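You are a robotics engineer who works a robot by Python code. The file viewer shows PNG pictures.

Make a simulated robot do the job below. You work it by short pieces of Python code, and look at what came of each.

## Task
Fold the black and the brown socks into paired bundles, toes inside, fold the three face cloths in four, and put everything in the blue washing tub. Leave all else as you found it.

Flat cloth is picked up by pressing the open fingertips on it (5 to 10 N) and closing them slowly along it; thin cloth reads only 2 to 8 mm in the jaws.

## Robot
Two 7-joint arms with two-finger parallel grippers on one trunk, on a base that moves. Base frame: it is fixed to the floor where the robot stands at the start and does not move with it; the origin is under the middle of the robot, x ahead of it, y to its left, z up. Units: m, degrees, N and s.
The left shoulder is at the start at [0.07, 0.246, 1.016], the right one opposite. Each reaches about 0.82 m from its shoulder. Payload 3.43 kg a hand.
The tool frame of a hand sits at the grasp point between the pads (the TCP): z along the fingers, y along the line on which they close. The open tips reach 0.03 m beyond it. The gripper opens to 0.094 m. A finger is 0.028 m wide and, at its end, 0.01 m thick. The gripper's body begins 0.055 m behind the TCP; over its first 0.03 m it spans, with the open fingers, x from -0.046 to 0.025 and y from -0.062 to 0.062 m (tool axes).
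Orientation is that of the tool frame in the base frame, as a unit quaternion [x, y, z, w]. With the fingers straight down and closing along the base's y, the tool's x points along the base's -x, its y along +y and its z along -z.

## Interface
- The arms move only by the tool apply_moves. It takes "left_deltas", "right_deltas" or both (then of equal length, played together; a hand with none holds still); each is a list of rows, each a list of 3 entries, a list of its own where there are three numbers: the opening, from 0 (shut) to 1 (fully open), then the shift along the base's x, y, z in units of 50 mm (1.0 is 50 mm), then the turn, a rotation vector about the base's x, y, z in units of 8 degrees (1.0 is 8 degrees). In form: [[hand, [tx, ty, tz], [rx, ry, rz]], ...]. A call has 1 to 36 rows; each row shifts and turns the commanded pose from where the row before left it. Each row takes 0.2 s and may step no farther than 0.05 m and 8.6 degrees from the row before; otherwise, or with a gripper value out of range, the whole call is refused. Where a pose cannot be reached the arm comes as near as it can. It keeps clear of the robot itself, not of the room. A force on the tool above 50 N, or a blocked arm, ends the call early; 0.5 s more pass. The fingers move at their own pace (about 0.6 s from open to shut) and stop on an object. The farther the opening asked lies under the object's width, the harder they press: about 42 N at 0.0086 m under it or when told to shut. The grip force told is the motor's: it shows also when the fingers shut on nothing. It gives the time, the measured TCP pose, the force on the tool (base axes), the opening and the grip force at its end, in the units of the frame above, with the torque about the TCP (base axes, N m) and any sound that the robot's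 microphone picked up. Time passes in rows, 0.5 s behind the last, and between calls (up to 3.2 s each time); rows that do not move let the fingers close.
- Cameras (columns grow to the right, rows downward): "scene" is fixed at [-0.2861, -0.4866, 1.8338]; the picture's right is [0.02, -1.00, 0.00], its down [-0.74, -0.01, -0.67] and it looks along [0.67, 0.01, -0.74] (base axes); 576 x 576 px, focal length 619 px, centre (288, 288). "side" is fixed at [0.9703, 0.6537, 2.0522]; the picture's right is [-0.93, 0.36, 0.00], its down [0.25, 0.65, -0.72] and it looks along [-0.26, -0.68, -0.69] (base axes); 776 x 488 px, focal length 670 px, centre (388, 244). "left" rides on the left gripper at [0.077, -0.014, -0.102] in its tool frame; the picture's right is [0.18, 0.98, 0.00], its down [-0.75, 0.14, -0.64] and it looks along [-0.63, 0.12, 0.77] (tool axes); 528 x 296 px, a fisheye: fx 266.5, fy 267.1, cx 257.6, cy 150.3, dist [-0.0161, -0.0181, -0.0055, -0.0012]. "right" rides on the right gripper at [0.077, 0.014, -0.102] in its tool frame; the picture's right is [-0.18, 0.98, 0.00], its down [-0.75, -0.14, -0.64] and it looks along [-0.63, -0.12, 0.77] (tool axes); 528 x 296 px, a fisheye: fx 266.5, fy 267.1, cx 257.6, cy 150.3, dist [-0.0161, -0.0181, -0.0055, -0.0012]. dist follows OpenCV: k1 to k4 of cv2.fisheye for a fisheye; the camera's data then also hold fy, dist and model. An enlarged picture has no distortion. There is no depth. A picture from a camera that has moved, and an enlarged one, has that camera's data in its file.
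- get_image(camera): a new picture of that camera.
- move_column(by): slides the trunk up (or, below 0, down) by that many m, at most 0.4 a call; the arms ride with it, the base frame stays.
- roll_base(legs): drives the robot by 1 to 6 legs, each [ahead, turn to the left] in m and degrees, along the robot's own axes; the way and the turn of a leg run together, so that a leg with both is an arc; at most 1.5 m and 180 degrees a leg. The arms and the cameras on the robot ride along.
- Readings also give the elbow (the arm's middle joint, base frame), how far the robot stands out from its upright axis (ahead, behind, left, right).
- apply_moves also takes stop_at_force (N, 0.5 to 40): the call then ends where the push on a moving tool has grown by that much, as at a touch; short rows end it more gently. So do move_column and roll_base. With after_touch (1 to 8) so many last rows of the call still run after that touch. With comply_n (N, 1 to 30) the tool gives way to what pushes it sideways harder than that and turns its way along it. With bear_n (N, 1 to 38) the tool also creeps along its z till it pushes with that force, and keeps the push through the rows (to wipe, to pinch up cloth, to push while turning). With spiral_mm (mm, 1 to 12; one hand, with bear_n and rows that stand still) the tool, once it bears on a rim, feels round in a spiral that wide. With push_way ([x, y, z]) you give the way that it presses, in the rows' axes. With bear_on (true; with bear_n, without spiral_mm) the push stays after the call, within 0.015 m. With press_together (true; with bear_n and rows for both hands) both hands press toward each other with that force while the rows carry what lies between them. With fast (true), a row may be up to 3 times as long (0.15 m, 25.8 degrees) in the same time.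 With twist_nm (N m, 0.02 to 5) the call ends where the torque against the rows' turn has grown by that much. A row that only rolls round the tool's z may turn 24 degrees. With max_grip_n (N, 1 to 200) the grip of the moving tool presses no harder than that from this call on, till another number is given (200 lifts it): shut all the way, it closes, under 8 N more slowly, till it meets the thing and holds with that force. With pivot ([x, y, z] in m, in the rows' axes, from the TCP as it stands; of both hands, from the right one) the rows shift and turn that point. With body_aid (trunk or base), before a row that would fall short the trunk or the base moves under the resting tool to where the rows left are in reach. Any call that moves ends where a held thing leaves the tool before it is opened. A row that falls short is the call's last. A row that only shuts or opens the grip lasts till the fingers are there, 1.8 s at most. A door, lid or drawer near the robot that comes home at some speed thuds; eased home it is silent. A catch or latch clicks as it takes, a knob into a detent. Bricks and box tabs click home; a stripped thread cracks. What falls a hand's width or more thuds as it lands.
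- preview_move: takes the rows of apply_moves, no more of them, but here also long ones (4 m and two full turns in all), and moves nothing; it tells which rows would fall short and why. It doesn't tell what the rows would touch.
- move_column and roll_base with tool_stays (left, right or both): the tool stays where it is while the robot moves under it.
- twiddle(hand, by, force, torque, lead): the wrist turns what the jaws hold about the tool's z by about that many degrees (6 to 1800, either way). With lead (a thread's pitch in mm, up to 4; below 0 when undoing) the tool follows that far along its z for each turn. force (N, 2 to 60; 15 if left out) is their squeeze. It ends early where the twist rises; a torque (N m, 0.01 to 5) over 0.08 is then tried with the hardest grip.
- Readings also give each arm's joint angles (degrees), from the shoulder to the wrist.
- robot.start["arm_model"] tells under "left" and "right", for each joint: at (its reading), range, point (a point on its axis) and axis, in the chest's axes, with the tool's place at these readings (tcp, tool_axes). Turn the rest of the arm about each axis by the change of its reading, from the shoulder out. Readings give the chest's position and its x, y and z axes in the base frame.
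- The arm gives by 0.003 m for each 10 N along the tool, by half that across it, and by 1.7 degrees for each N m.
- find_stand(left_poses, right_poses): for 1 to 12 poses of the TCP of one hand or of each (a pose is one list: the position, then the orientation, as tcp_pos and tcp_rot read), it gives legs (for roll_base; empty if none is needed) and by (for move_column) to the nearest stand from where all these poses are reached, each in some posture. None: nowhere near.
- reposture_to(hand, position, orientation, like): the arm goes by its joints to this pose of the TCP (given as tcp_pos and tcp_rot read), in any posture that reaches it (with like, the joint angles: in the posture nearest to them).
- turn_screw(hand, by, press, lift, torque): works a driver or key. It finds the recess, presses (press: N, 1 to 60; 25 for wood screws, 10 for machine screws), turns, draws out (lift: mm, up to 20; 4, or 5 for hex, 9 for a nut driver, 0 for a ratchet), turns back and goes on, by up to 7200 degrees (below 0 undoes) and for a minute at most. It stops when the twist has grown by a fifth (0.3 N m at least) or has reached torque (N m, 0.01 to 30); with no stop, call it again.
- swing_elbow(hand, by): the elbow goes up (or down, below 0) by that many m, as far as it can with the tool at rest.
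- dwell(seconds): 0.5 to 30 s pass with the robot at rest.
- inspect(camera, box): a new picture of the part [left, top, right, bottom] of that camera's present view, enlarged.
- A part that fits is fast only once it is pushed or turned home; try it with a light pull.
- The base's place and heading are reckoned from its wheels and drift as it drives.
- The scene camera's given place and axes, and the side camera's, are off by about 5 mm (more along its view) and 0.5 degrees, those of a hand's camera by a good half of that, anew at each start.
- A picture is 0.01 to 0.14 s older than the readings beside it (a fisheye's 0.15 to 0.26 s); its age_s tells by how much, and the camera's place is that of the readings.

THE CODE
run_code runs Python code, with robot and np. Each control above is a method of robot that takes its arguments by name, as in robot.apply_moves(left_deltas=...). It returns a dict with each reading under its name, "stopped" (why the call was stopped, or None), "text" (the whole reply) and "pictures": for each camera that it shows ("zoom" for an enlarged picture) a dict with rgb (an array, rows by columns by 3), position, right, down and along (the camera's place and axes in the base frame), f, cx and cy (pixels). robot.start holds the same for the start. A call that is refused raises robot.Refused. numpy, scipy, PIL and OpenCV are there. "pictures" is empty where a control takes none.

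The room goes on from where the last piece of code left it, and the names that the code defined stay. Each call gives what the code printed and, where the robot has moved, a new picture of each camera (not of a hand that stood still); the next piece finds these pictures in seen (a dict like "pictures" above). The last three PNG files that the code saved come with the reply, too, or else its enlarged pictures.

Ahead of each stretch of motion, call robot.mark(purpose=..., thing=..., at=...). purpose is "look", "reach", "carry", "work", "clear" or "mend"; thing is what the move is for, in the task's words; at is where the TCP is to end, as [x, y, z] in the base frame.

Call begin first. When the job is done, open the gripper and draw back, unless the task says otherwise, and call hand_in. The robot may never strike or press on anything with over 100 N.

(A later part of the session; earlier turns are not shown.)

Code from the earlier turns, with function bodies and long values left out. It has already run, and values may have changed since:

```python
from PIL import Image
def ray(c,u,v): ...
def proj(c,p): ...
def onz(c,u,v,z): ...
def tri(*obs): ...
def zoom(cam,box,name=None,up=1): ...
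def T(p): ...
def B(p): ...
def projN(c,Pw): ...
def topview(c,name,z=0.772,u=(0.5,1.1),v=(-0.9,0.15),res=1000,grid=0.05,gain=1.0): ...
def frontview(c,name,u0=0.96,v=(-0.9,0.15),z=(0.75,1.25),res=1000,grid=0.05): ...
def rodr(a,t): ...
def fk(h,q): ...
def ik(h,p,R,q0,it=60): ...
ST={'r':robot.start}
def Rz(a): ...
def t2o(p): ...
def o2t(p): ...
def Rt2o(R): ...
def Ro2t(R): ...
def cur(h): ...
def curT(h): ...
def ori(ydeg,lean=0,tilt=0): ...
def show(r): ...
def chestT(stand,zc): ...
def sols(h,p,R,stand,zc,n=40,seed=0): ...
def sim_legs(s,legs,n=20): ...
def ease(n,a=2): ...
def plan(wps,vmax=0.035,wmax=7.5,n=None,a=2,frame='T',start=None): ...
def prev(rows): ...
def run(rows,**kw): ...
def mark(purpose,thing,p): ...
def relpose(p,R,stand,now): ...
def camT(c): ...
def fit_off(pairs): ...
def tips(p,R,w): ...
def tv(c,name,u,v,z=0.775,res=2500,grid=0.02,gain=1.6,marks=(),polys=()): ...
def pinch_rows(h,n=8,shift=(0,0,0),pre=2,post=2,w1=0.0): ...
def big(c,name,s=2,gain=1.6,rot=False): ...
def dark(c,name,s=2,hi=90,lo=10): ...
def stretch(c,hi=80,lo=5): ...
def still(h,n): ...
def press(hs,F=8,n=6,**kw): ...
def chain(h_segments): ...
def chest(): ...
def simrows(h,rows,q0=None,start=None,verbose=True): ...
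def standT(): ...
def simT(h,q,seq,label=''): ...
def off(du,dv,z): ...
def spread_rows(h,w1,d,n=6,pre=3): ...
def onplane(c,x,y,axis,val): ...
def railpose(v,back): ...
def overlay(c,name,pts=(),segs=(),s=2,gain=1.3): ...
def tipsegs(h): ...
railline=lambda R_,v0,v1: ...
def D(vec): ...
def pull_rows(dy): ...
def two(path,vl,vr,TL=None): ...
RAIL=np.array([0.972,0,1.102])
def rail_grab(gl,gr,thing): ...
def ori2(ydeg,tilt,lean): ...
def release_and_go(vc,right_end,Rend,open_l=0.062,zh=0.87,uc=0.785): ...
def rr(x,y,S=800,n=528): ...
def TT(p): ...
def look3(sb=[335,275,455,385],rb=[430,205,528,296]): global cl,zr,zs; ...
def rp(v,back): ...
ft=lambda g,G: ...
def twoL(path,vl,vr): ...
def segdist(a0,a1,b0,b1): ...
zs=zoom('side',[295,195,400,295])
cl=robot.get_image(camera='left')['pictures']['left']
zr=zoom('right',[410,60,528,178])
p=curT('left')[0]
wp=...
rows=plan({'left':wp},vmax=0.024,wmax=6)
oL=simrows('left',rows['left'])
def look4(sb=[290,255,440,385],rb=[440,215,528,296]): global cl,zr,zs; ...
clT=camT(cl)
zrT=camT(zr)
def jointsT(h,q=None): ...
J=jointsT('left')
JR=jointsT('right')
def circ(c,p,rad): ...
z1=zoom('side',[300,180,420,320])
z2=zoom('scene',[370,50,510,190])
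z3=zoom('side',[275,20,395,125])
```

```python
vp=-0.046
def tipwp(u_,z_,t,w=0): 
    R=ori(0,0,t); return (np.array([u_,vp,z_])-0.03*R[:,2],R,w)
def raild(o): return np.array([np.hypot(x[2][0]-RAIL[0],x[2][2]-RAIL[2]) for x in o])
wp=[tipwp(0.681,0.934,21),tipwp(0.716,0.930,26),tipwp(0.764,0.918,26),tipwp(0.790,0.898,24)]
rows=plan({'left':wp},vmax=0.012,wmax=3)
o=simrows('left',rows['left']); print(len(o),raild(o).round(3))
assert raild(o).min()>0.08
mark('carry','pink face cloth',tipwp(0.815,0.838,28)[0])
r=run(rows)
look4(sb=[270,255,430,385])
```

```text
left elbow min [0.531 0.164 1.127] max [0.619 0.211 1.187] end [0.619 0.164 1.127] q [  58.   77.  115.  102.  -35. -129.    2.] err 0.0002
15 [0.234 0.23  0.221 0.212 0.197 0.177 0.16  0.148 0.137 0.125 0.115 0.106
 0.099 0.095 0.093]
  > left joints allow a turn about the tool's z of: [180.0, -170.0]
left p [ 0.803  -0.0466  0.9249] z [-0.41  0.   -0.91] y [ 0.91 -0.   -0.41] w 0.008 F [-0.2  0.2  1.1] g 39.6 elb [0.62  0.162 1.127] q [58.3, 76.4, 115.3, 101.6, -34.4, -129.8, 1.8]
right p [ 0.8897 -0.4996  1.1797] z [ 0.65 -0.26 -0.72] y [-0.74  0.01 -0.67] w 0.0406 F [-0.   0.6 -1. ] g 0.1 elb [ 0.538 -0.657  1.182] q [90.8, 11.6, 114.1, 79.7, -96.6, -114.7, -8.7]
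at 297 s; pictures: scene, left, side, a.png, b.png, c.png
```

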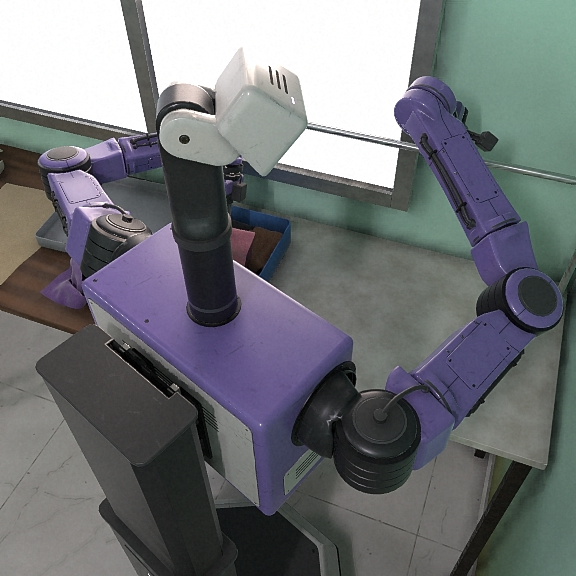

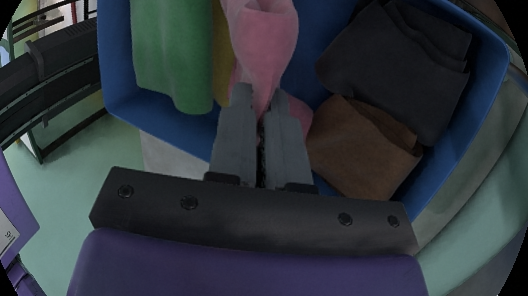

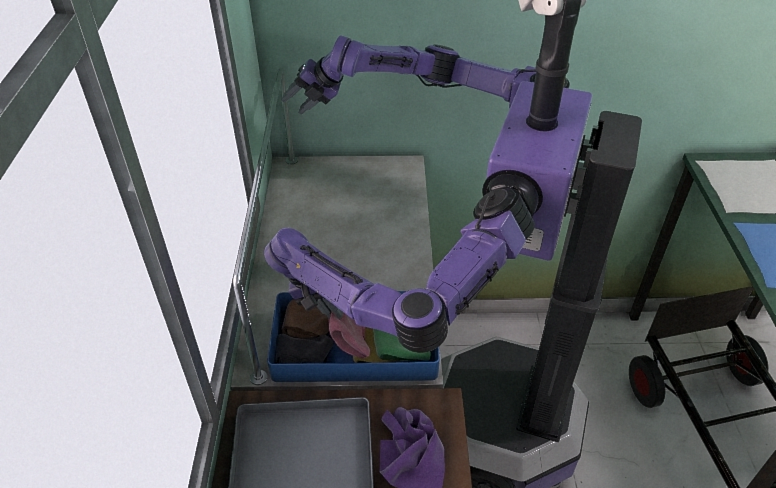

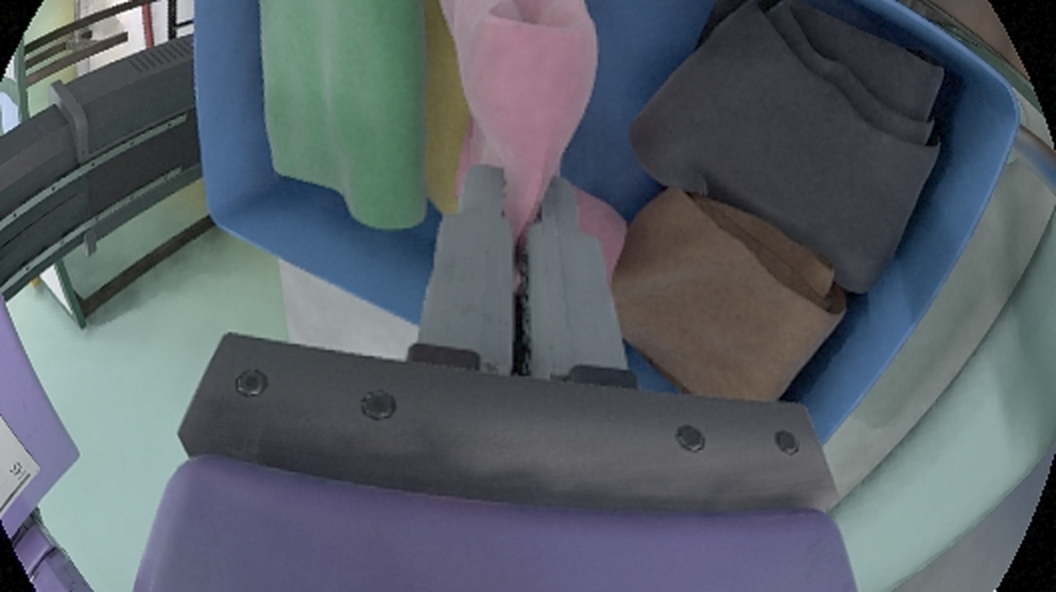

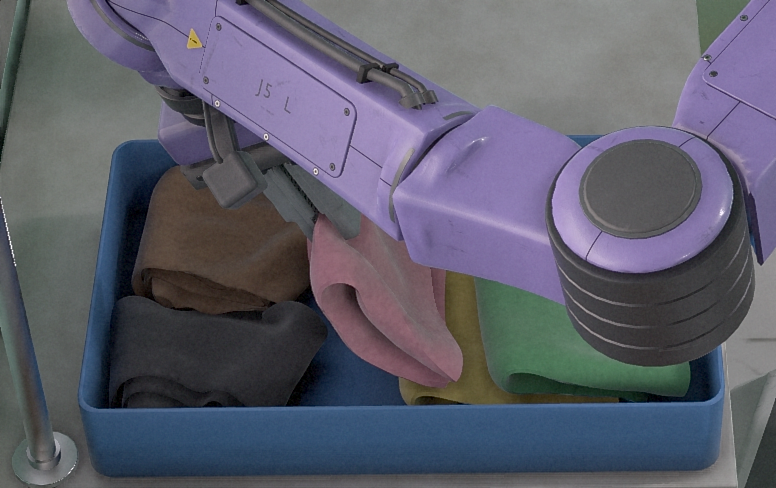

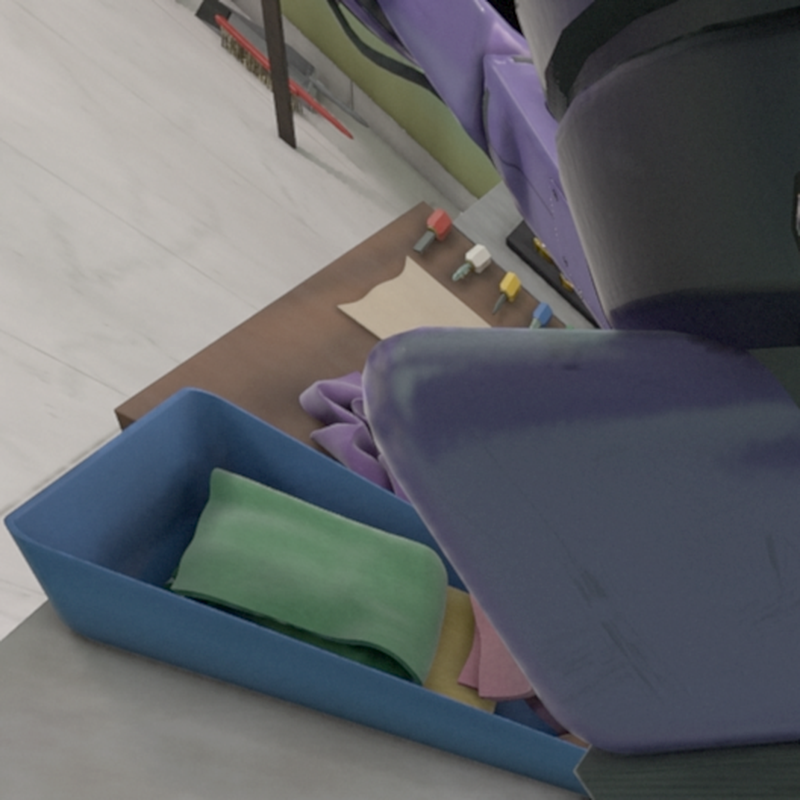

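```python
zc_=zoom('scene',[215,205,285,275]); Image.fromarray((255*(zc_['rgb']/255.)**(1/1.7)).astype(np.uint8)).resize((900,900),Image.LANCZOS).save('a.png')
zr2=zoom('right',[440,200,490,250]); Image.fromarray((255*(zr2['rgb']/255.)**(1/1.8)).astype(np.uint8)).rotate(180).resize((900,900),Image.LANCZOS).save('b.png')
zl=zoom('left',[200,30,350,180]); Image.fromarray((255*(zl['rgb']/255.)**(1/1.8)).astype(np.uint8)).resize((900,900),Image.LANCZOS).save('c.png')
```

```text
at 297 s; pictures: a.png, b.png, c.png
```

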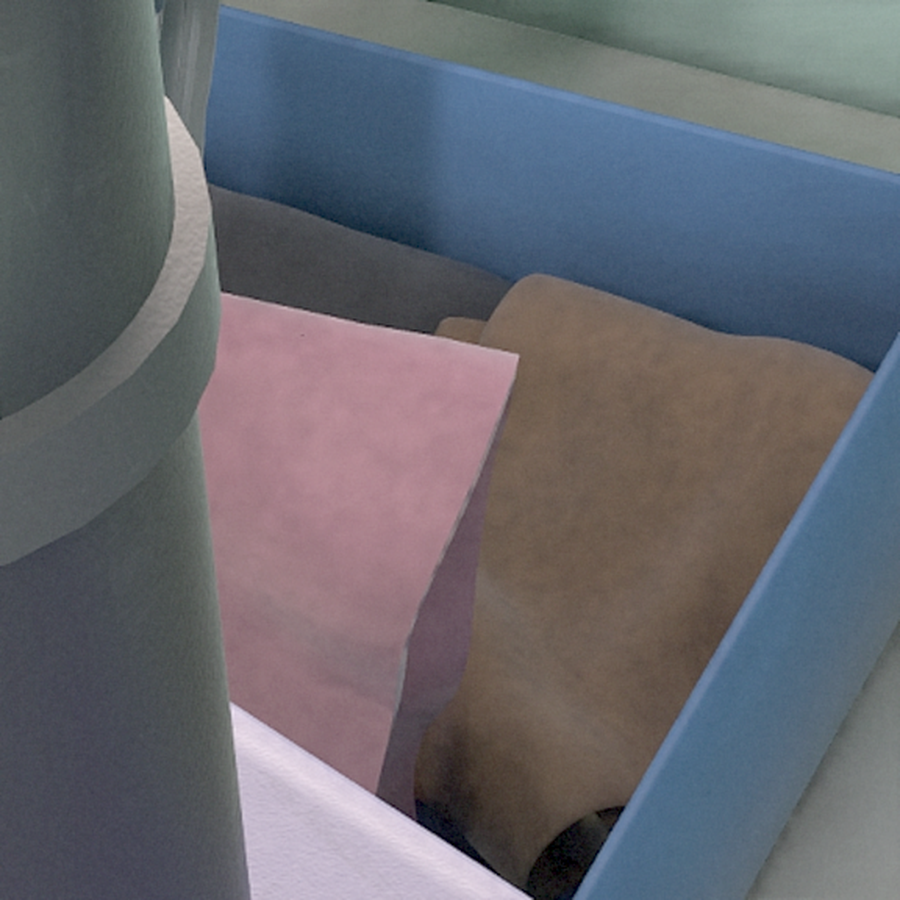

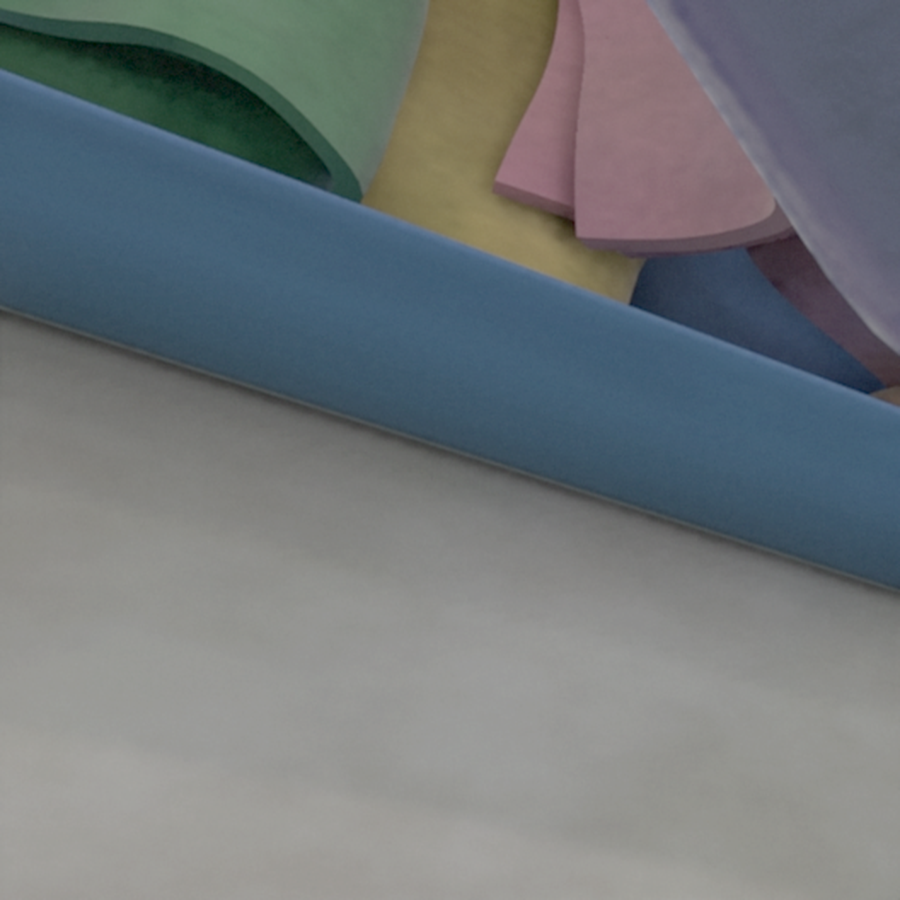

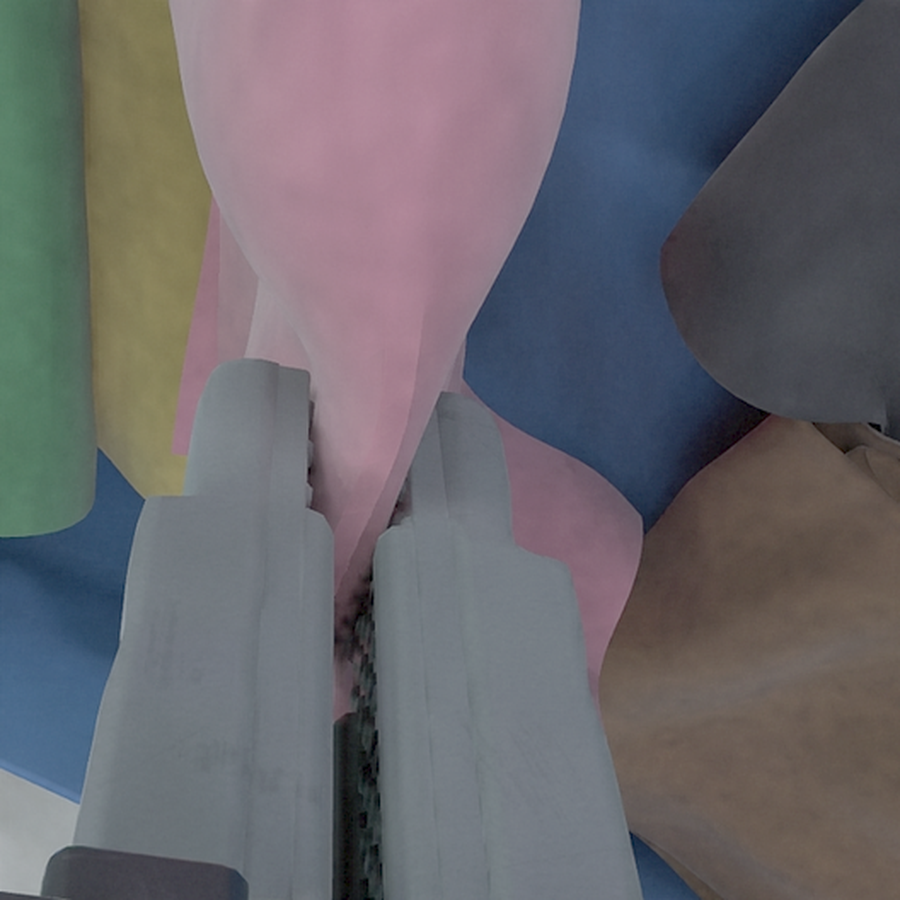

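```python
wpA=[tipwp(0.772,0.935,24),tipwp(0.72,0.968,24),tipwp(0.665,0.966,24),tipwp(0.645,0.942,24)]
wpB=[tipwp(0.652,0.934,25),tipwp(0.69,0.930,27),tipwp(0.735,0.921,27),tipwp(0.768,0.905,26)]
rows=chain([({'left':wpA},dict(vmax=0.018,wmax=4)),({'left':wpB},dict(vmax=0.012,wmax=3))])
o=simrows('left',rows['left']); print(len(o),raild(o).round(3)); print(np.array([x[0][3] for x in o]).round(0))
print(robot.preview_move(left_deltas=rows['left'])['text'])
```

```text
left elbow min [0.525 0.164 1.129] max [0.619 0.213 1.187] end [0.611 0.171 1.137] q [  62.   80.  111.  106.  -31. -129.    3.] err 0.0002
27 [0.093 0.099 0.11  0.124 0.141 0.159 0.176 0.192 0.209 0.225 0.235 0.239
 0.241 0.237 0.229 0.218 0.205 0.191 0.179 0.168 0.157 0.146 0.135 0.126
 0.117 0.111 0.108]
[102. 104. 106. 109. 113. 116. 120. 124. 128. 131. 134. 136. 136. 135.
 134. 131. 128. 126. 123. 120. 118. 115. 113. 111. 108. 107. 106.]
every row is in reach
at 297 s; pictures: scene, side
```

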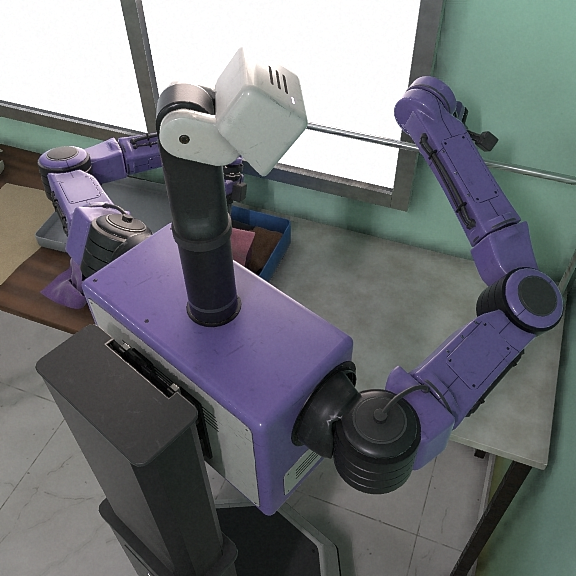

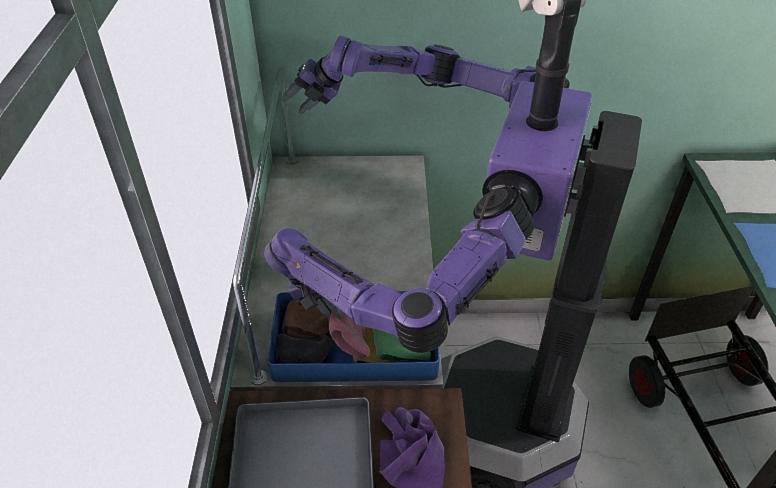

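```python
wpA=[tipwp(0.772,0.935,24),tipwp(0.72,0.968,24),tipwp(0.665,0.968,24),tipwp(0.643,0.95,24)]
rows=plan({'left':wpA},vmax=0.018,wmax=4)
mark('mend','pink face cloth',wpA[-1][0])
r=run(rows)
look4(sb=[320,255,450,385],rb=[440,225,528,296])
```

```text
> left joints allow a turn about the tool's z of: [180.0, -180.0]
left p [ 0.6548 -0.0459  0.9773] z [-0.41  0.   -0.91] y [ 0.91 -0.01 -0.41] w 0.008 F [0.3 0.  0.6] g 39.5 elb [0.523 0.212 1.189] q [62.8, 101.4, 112.5, 136.6, -28.8, -119.8, 6.7]
right p [ 0.8896 -0.4997  1.1798] z [ 0.65 -0.26 -0.72] y [-0.74  0.01 -0.67] w 0.0406 F [-0.3  1.  -0.8] g 0.1 elb [ 0.538 -0.657  1.182] q [90.8, 11.6, 114.1, 79.7, -96.6, -114.7, -8.7]
at 300 s; pictures: scene, left, side, a.png, b.png, c.png
```

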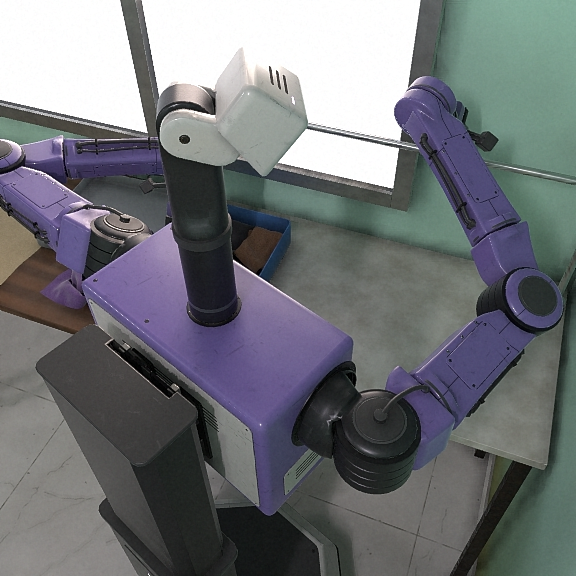

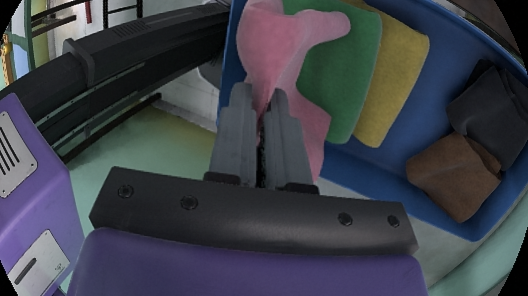

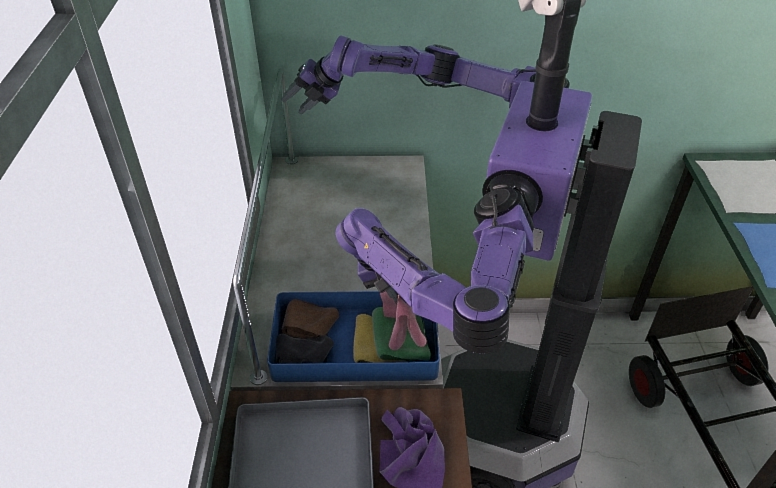

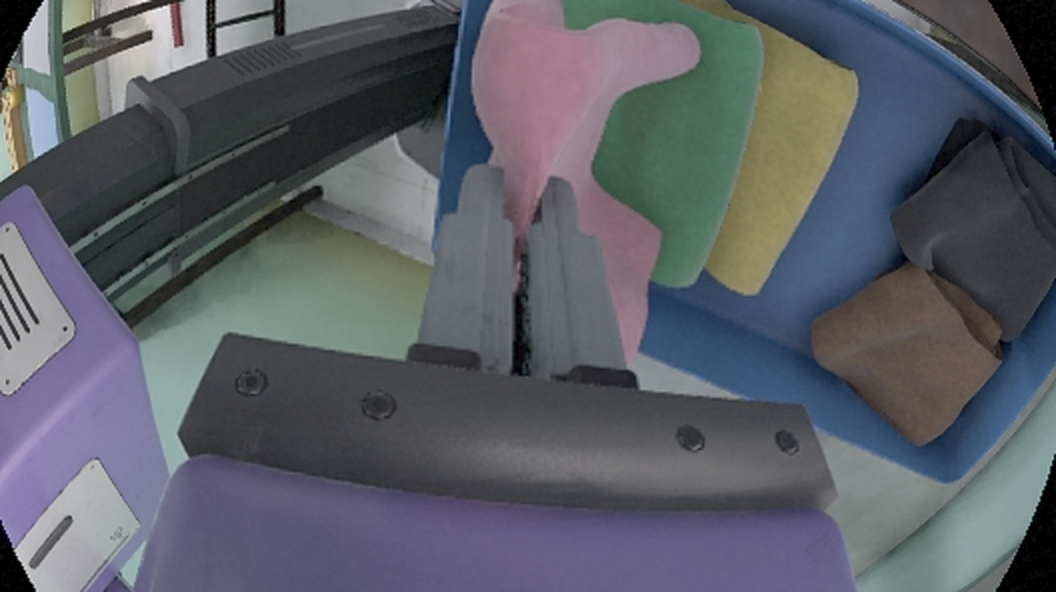

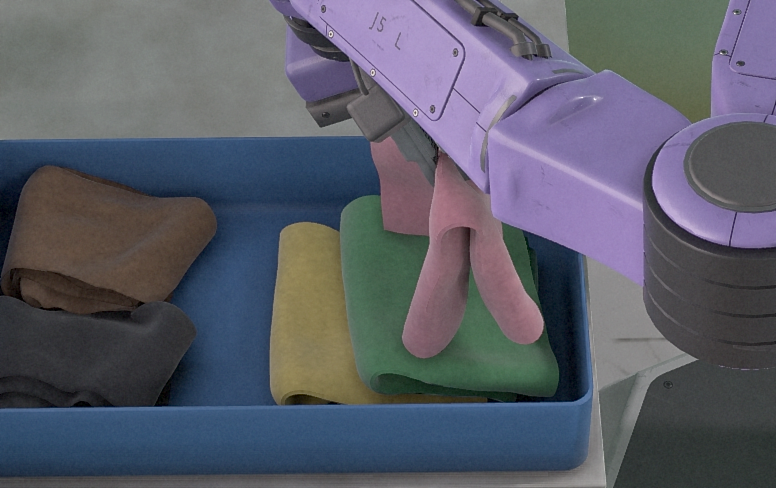

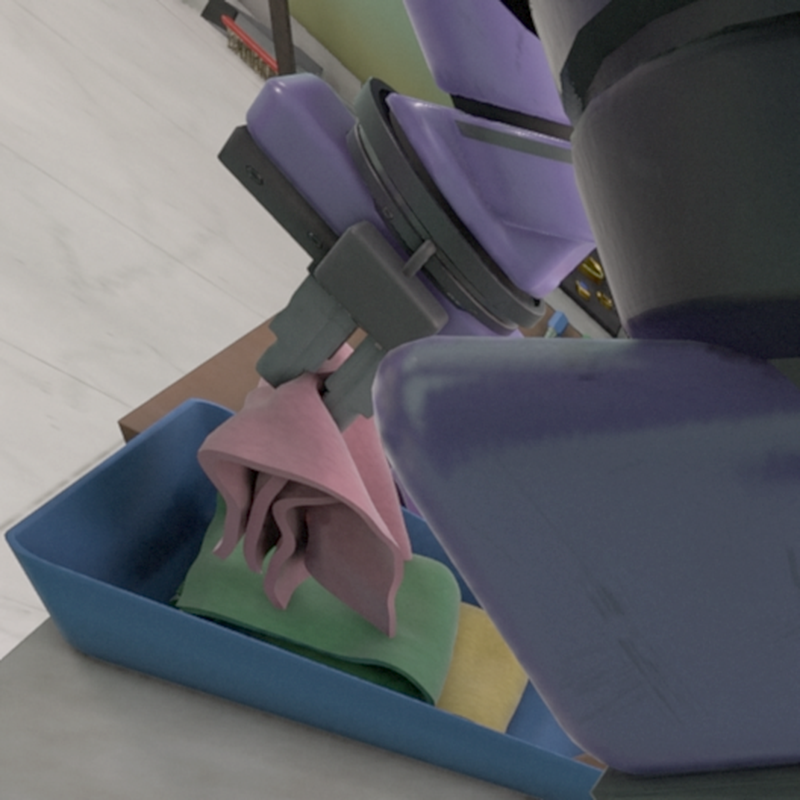

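```python
clT=camT(cl); zrT=camT(zr)
p,e=tri((zrT,*rr(392,637)),(zs,386,230),(clT,661/2,237/2)); print('corner R',TT(p),e)
p,e=tri((zrT,*rr(392,637)),(clT,661/2,237/2)); print('corner R',TT(p),e)
p,e=tri((clT,699/2,50/2),(zs,412,348)); print('corner L',TT(p),e)
p,e=tri((zrT,*rr(400,672)),(zs,365,197),(clT,672/2,287/2)); print('green loop top R',TT(p),e)
p,e=tri((zrT,*rr(400,672)),(zs,365,197)); print('green loop top R',TT(p),e)
```

```text
corner R [ 0.6836 -0.0879  0.8341] [0.0034, 0.0068, 0.007]
corner R [ 0.6856 -0.0923  0.84  ] [0.0024, 0.0024]
corner L [ 0.6679 -0.0033  0.8125] [0.0021, 0.0021]
green loop top R [ 0.6966 -0.1169  0.8307] [0.0008, 0.0056, 0.0056]
green loop top R [ 0.6952 -0.1127  0.8275] [0.001, 0.001]
at 300 s; pictures: none, as the robot has not moved
```

```python
wpB=[tipwp(0.645,0.933,25),tipwp(0.682,0.926,27),tipwp(0.727,0.917,27),tipwp(0.766,0.902,26),tipwp(0.792,0.885,25)]
rows=plan({'left':wpB},vmax=0.011,wmax=3)
o=simrows('left',rows['left']); print(len(o),raild(o).round(3)); assert raild(o).min()>0.08
mark('carry','pink face cloth',tipwp(0.82,0.84,28)[0])
r=run(rows)
look4(sb=[270,255,430,385])
zc_=zoom('scene',[215,205,285,275]); Image.fromarray((255*(zc_['rgb']/255.)**(1/1.7)).astype(np.uint8)).resize((700,700),Image.LANCZOS).save('d.png')
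a=Image.open('c.png').crop((300,450,700,800)).resize((800,700),Image.LANCZOS); b=Image.open('d.png'); m=Image.new('RGB',(1500,700)); m.paste(a,(0,0)); m.paste(b,(800,0)); m.save('c.png')
Image.open('a.png').save('a.png'); Image.open('b.png').save('b.png')
```

```text
left elbow min [0.524 0.16  1.126] max [0.623 0.213 1.188] end [0.623 0.16  1.126] q [  60.   76.  111.  100.  -36. -127.   -1.] err 0.0001
18 [0.243 0.239 0.233 0.222 0.208 0.193 0.182 0.171 0.16  0.15  0.14  0.13
 0.12  0.111 0.103 0.096 0.091 0.089]
  > left joints allow a turn about the tool's z of: [180.0, -180.0]
left p [ 0.8046 -0.0455  0.9123] z [-0.42 -0.   -0.91] y [ 0.91  0.   -0.42] w 0.008 F [-0.1  0.3  1.2] g 38.8 elb [0.624 0.16  1.131] q [63.7, 76.2, 107.2, 100.0, -35.9, -125.8, -1.6]
right p [ 0.8897 -0.4996  1.1798] z [ 0.65 -0.26 -0.72] y [-0.74  0.01 -0.67] w 0.0406 F [ 0.   0.9 -0.9] g 0.0 elb [ 0.538 -0.657  1.182] q [90.8, 11.6, 114.1, 79.7, -96.6, -114.7, -8.7]
at 304 s; pictures: scene, left, side, c.png, a.png, b.png
```

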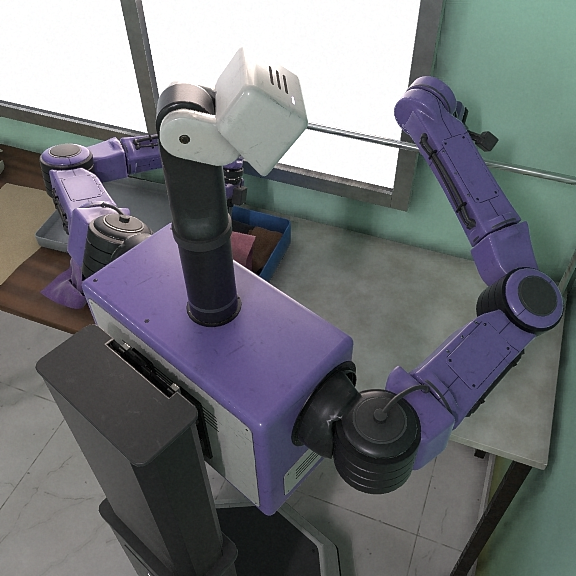

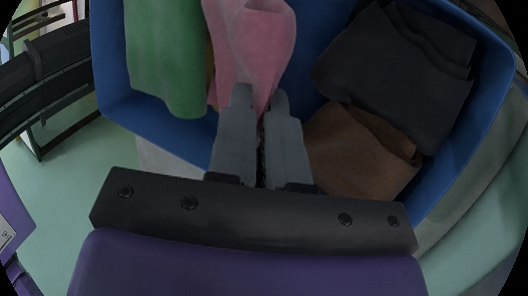

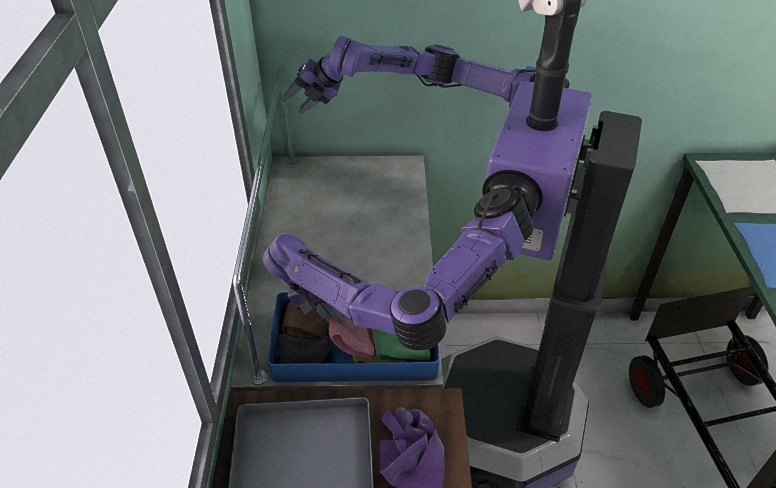

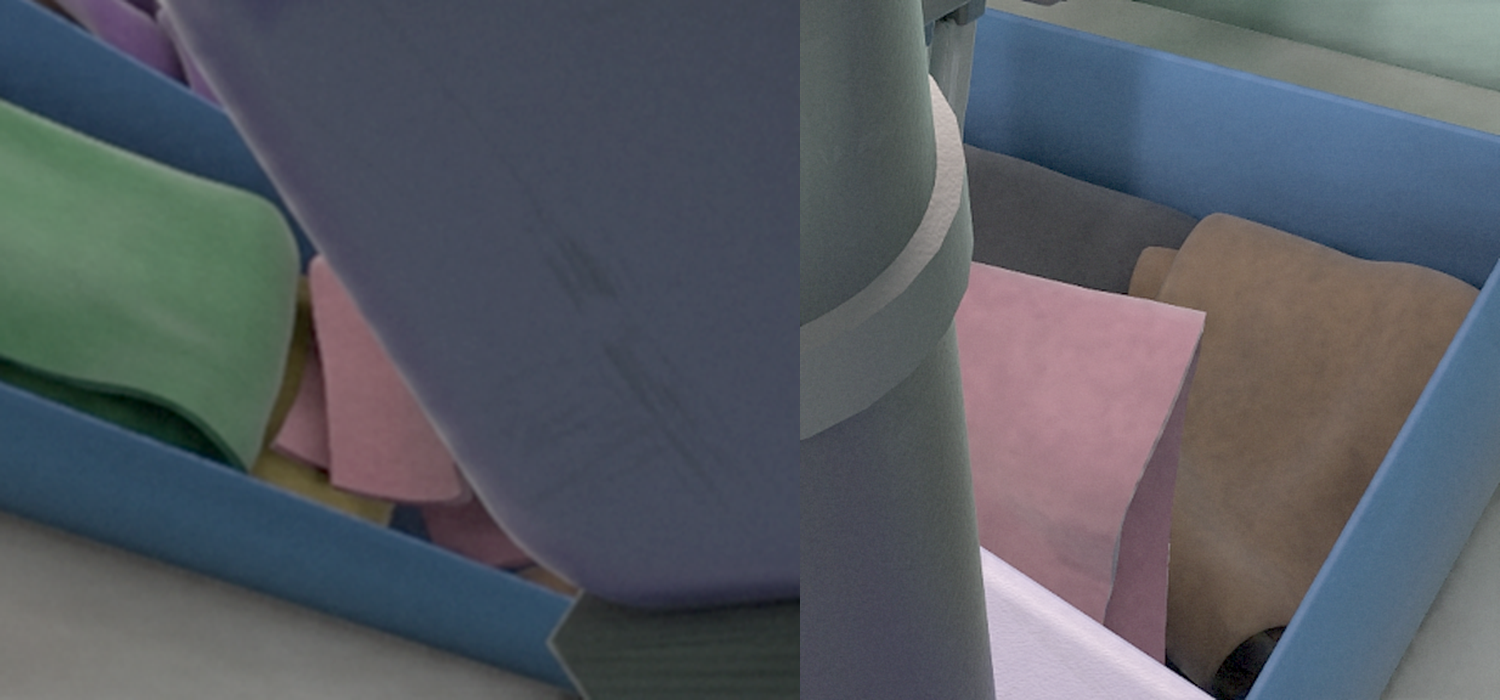

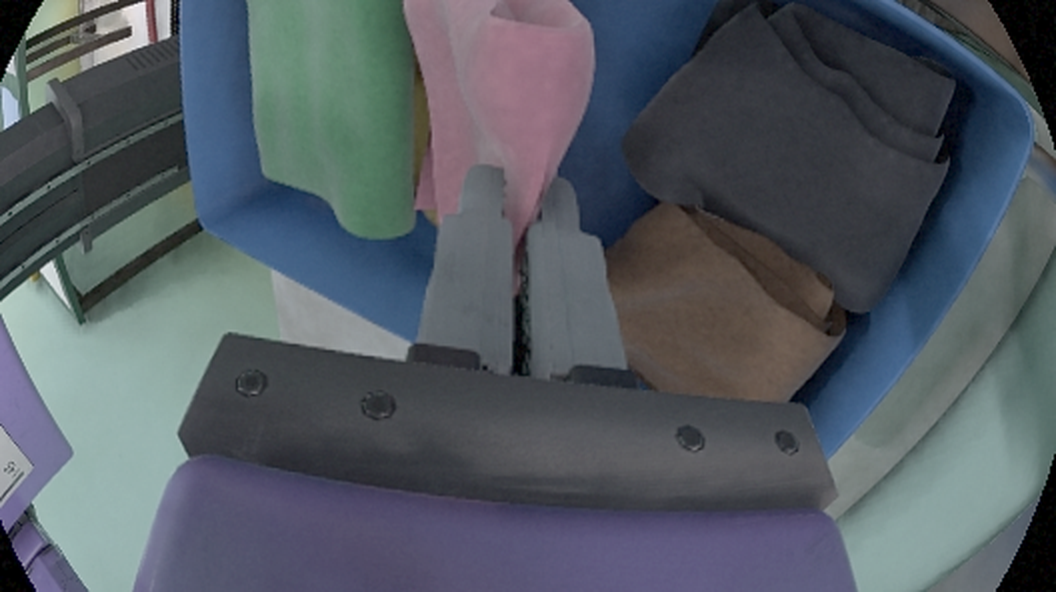

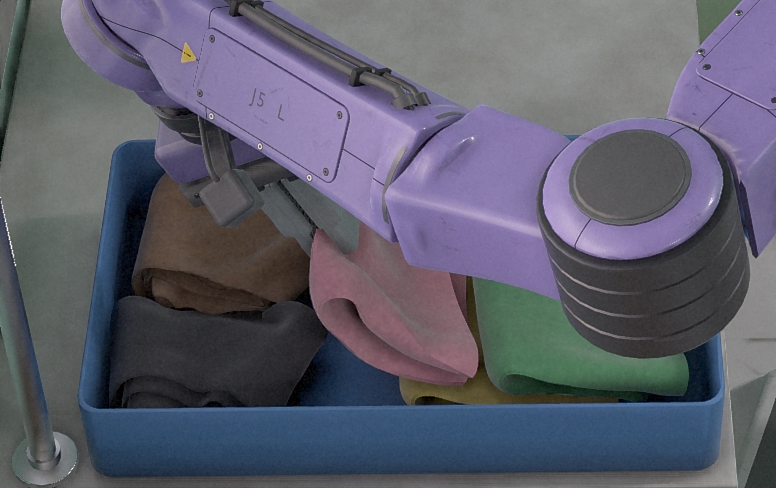

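```python
zr2=zoom('right',[440,200,484,244]); Image.fromarray((255*(zr2['rgb']/255.)**(1/2.0)).astype(np.uint8)).rotate(180).resize((900,900),Image.LANCZOS).save('a.png')
zr3=zoom('right',[425,205,475,255]); Image.fromarray((255*(zr3['rgb']/255.)**(1/2.0)).astype(np.uint8)).rotate(180).resize((900,900),Image.LANCZOS).save('b.png')
z=zoom('side',[320,315,385,365]); Image.fromarray((255*(z['rgb']/255.)**(1/1.7)).astype(np.uint8)).save('c.png')
```

```text
at 304 s; pictures: a.png, b.png, c.png
```

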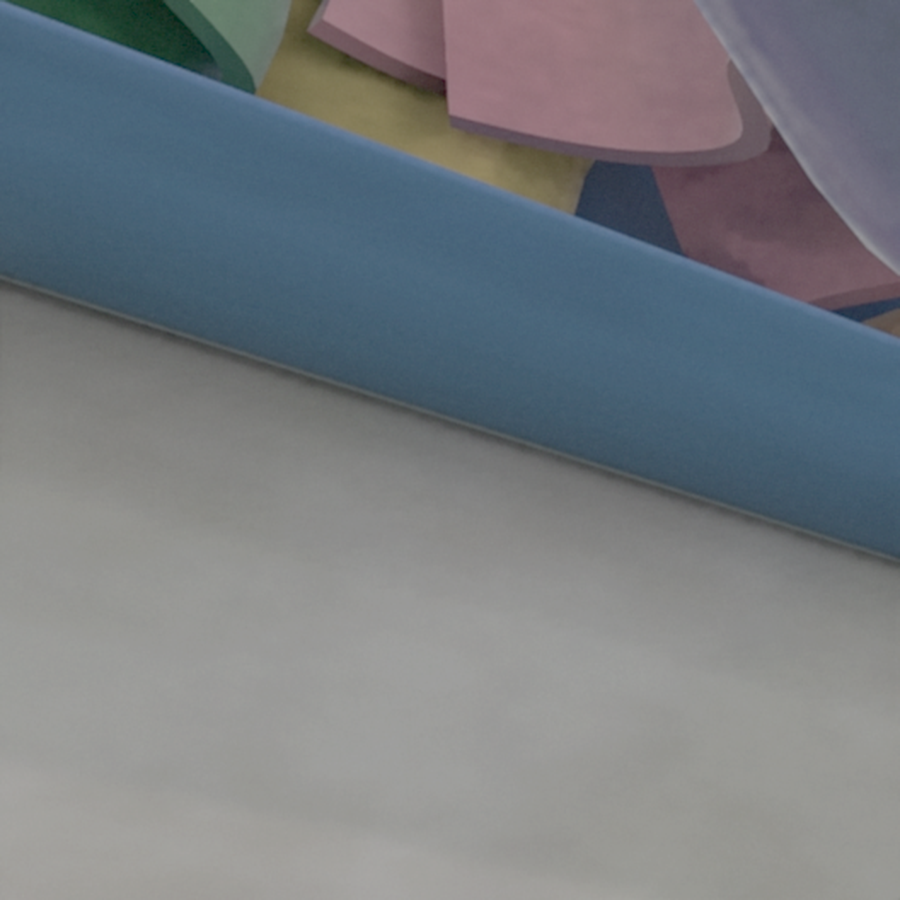

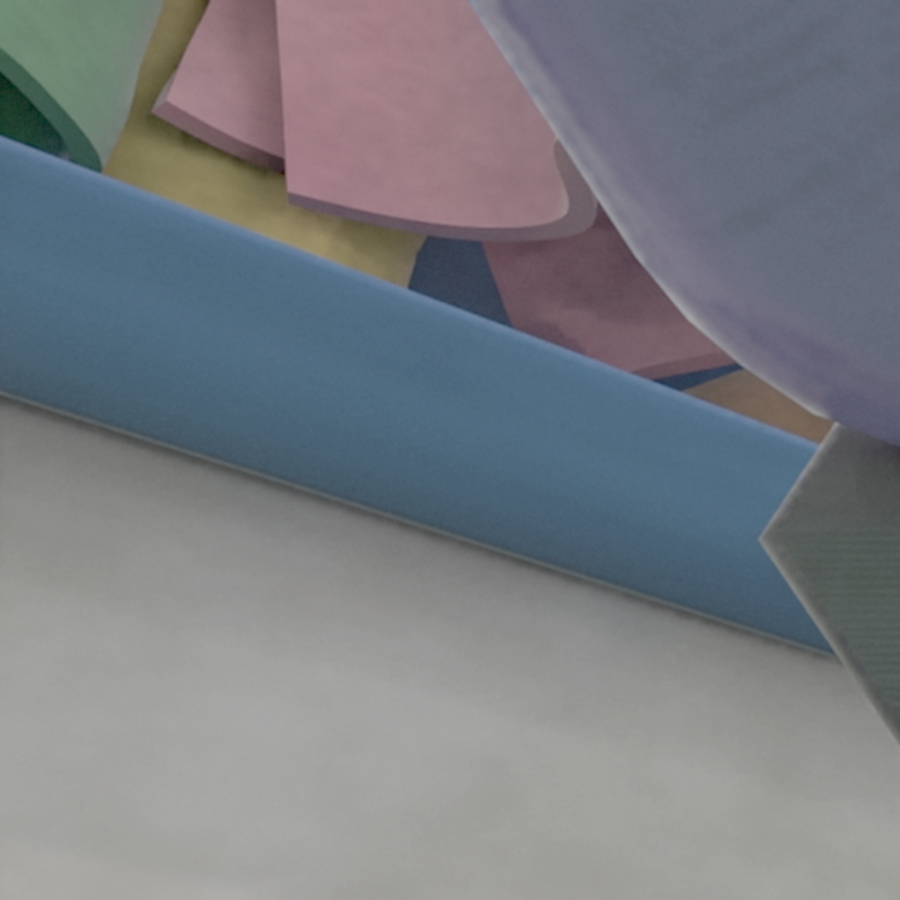

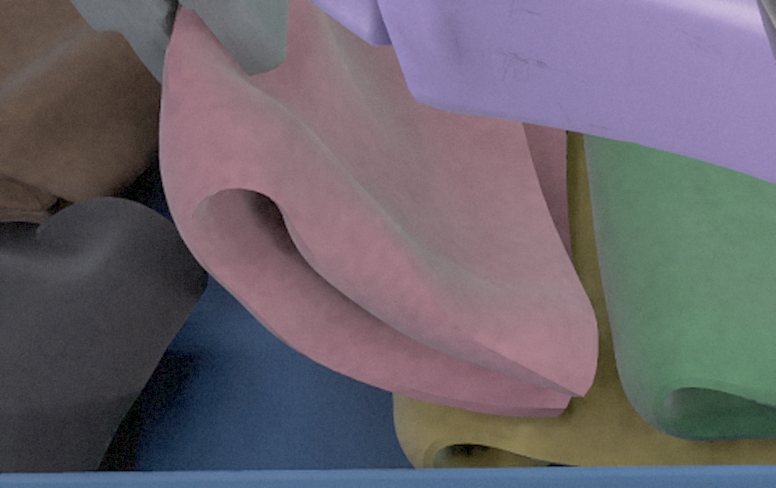

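```python
wpA=[tipwp(0.772,0.93,25),tipwp(0.718,0.968,27),tipwp(0.655,0.966,29),tipwp(0.630,0.942,30)]
wpB=[tipwp(0.636,0.931,31),tipwp(0.672,0.922,33),tipwp(0.712,0.910,33),tipwp(0.745,0.895,32)]
rows=chain([({'left':wpA},dict(vmax=0.02,wmax=4)),({'left':wpB},dict(vmax=0.011,wmax=3))])
o=simrows('left',rows['left']); print(len(o),raild(o).round(3),max(x[0][3] for x in o)); assert raild(o).min()>0.08 and max(x[0][3] for x in o)<141
mark('mend','pink face cloth',wpB[-1][0])
r=run(rows)
look4(sb=[290,255,440,385])
zr2=zoom('right',[455,215,515,275]); Image.fromarray((255*(zr2['rgb']/255.)**(1/1.9)).astype(np.uint8)).rotate(180).resize((900,900),Image.LANCZOS).save('c.png')
```

```text
left elbow min [0.53  0.162 1.132] max [0.622 0.212 1.178] end [0.612 0.171 1.14 ] q [  68.   80.  101.  106.  -27. -129.    3.] err 0.0002
27 [0.09  0.093 0.103 0.116 0.133 0.151 0.167 0.183 0.2   0.215 0.226 0.232
 0.234 0.231 0.225 0.216 0.203 0.19  0.178 0.168 0.157 0.147 0.137 0.129
 0.12  0.115 0.112] 134.7143489010344
  > left joints allow a turn about the tool's z of: [190.0, -170.0]
left p [ 0.7606 -0.0462  0.9201] z [-0.53  0.   -0.85] y [ 0.85  0.   -0.53] w 0.008 F [-0.3  0.8  1.3] g 39.6 elb [0.611 0.17  1.138] q [64.1, 79.5, 104.7, 105.7, -27.4, -130.0, 4.0]
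right p [ 0.8896 -0.4997  1.1798] z [ 0.65 -0.26 -0.72] y [-0.74  0.01 -0.67] w 0.0406 F [-0.1  0.7 -0.7] g 0.1 elb [ 0.537 -0.659  1.182] q [90.7, 11.6, 114.1, 79.8, -96.7, -114.7, -8.7]
at 312 s; pictures: scene, left, side, a.png, b.png, c.png
```

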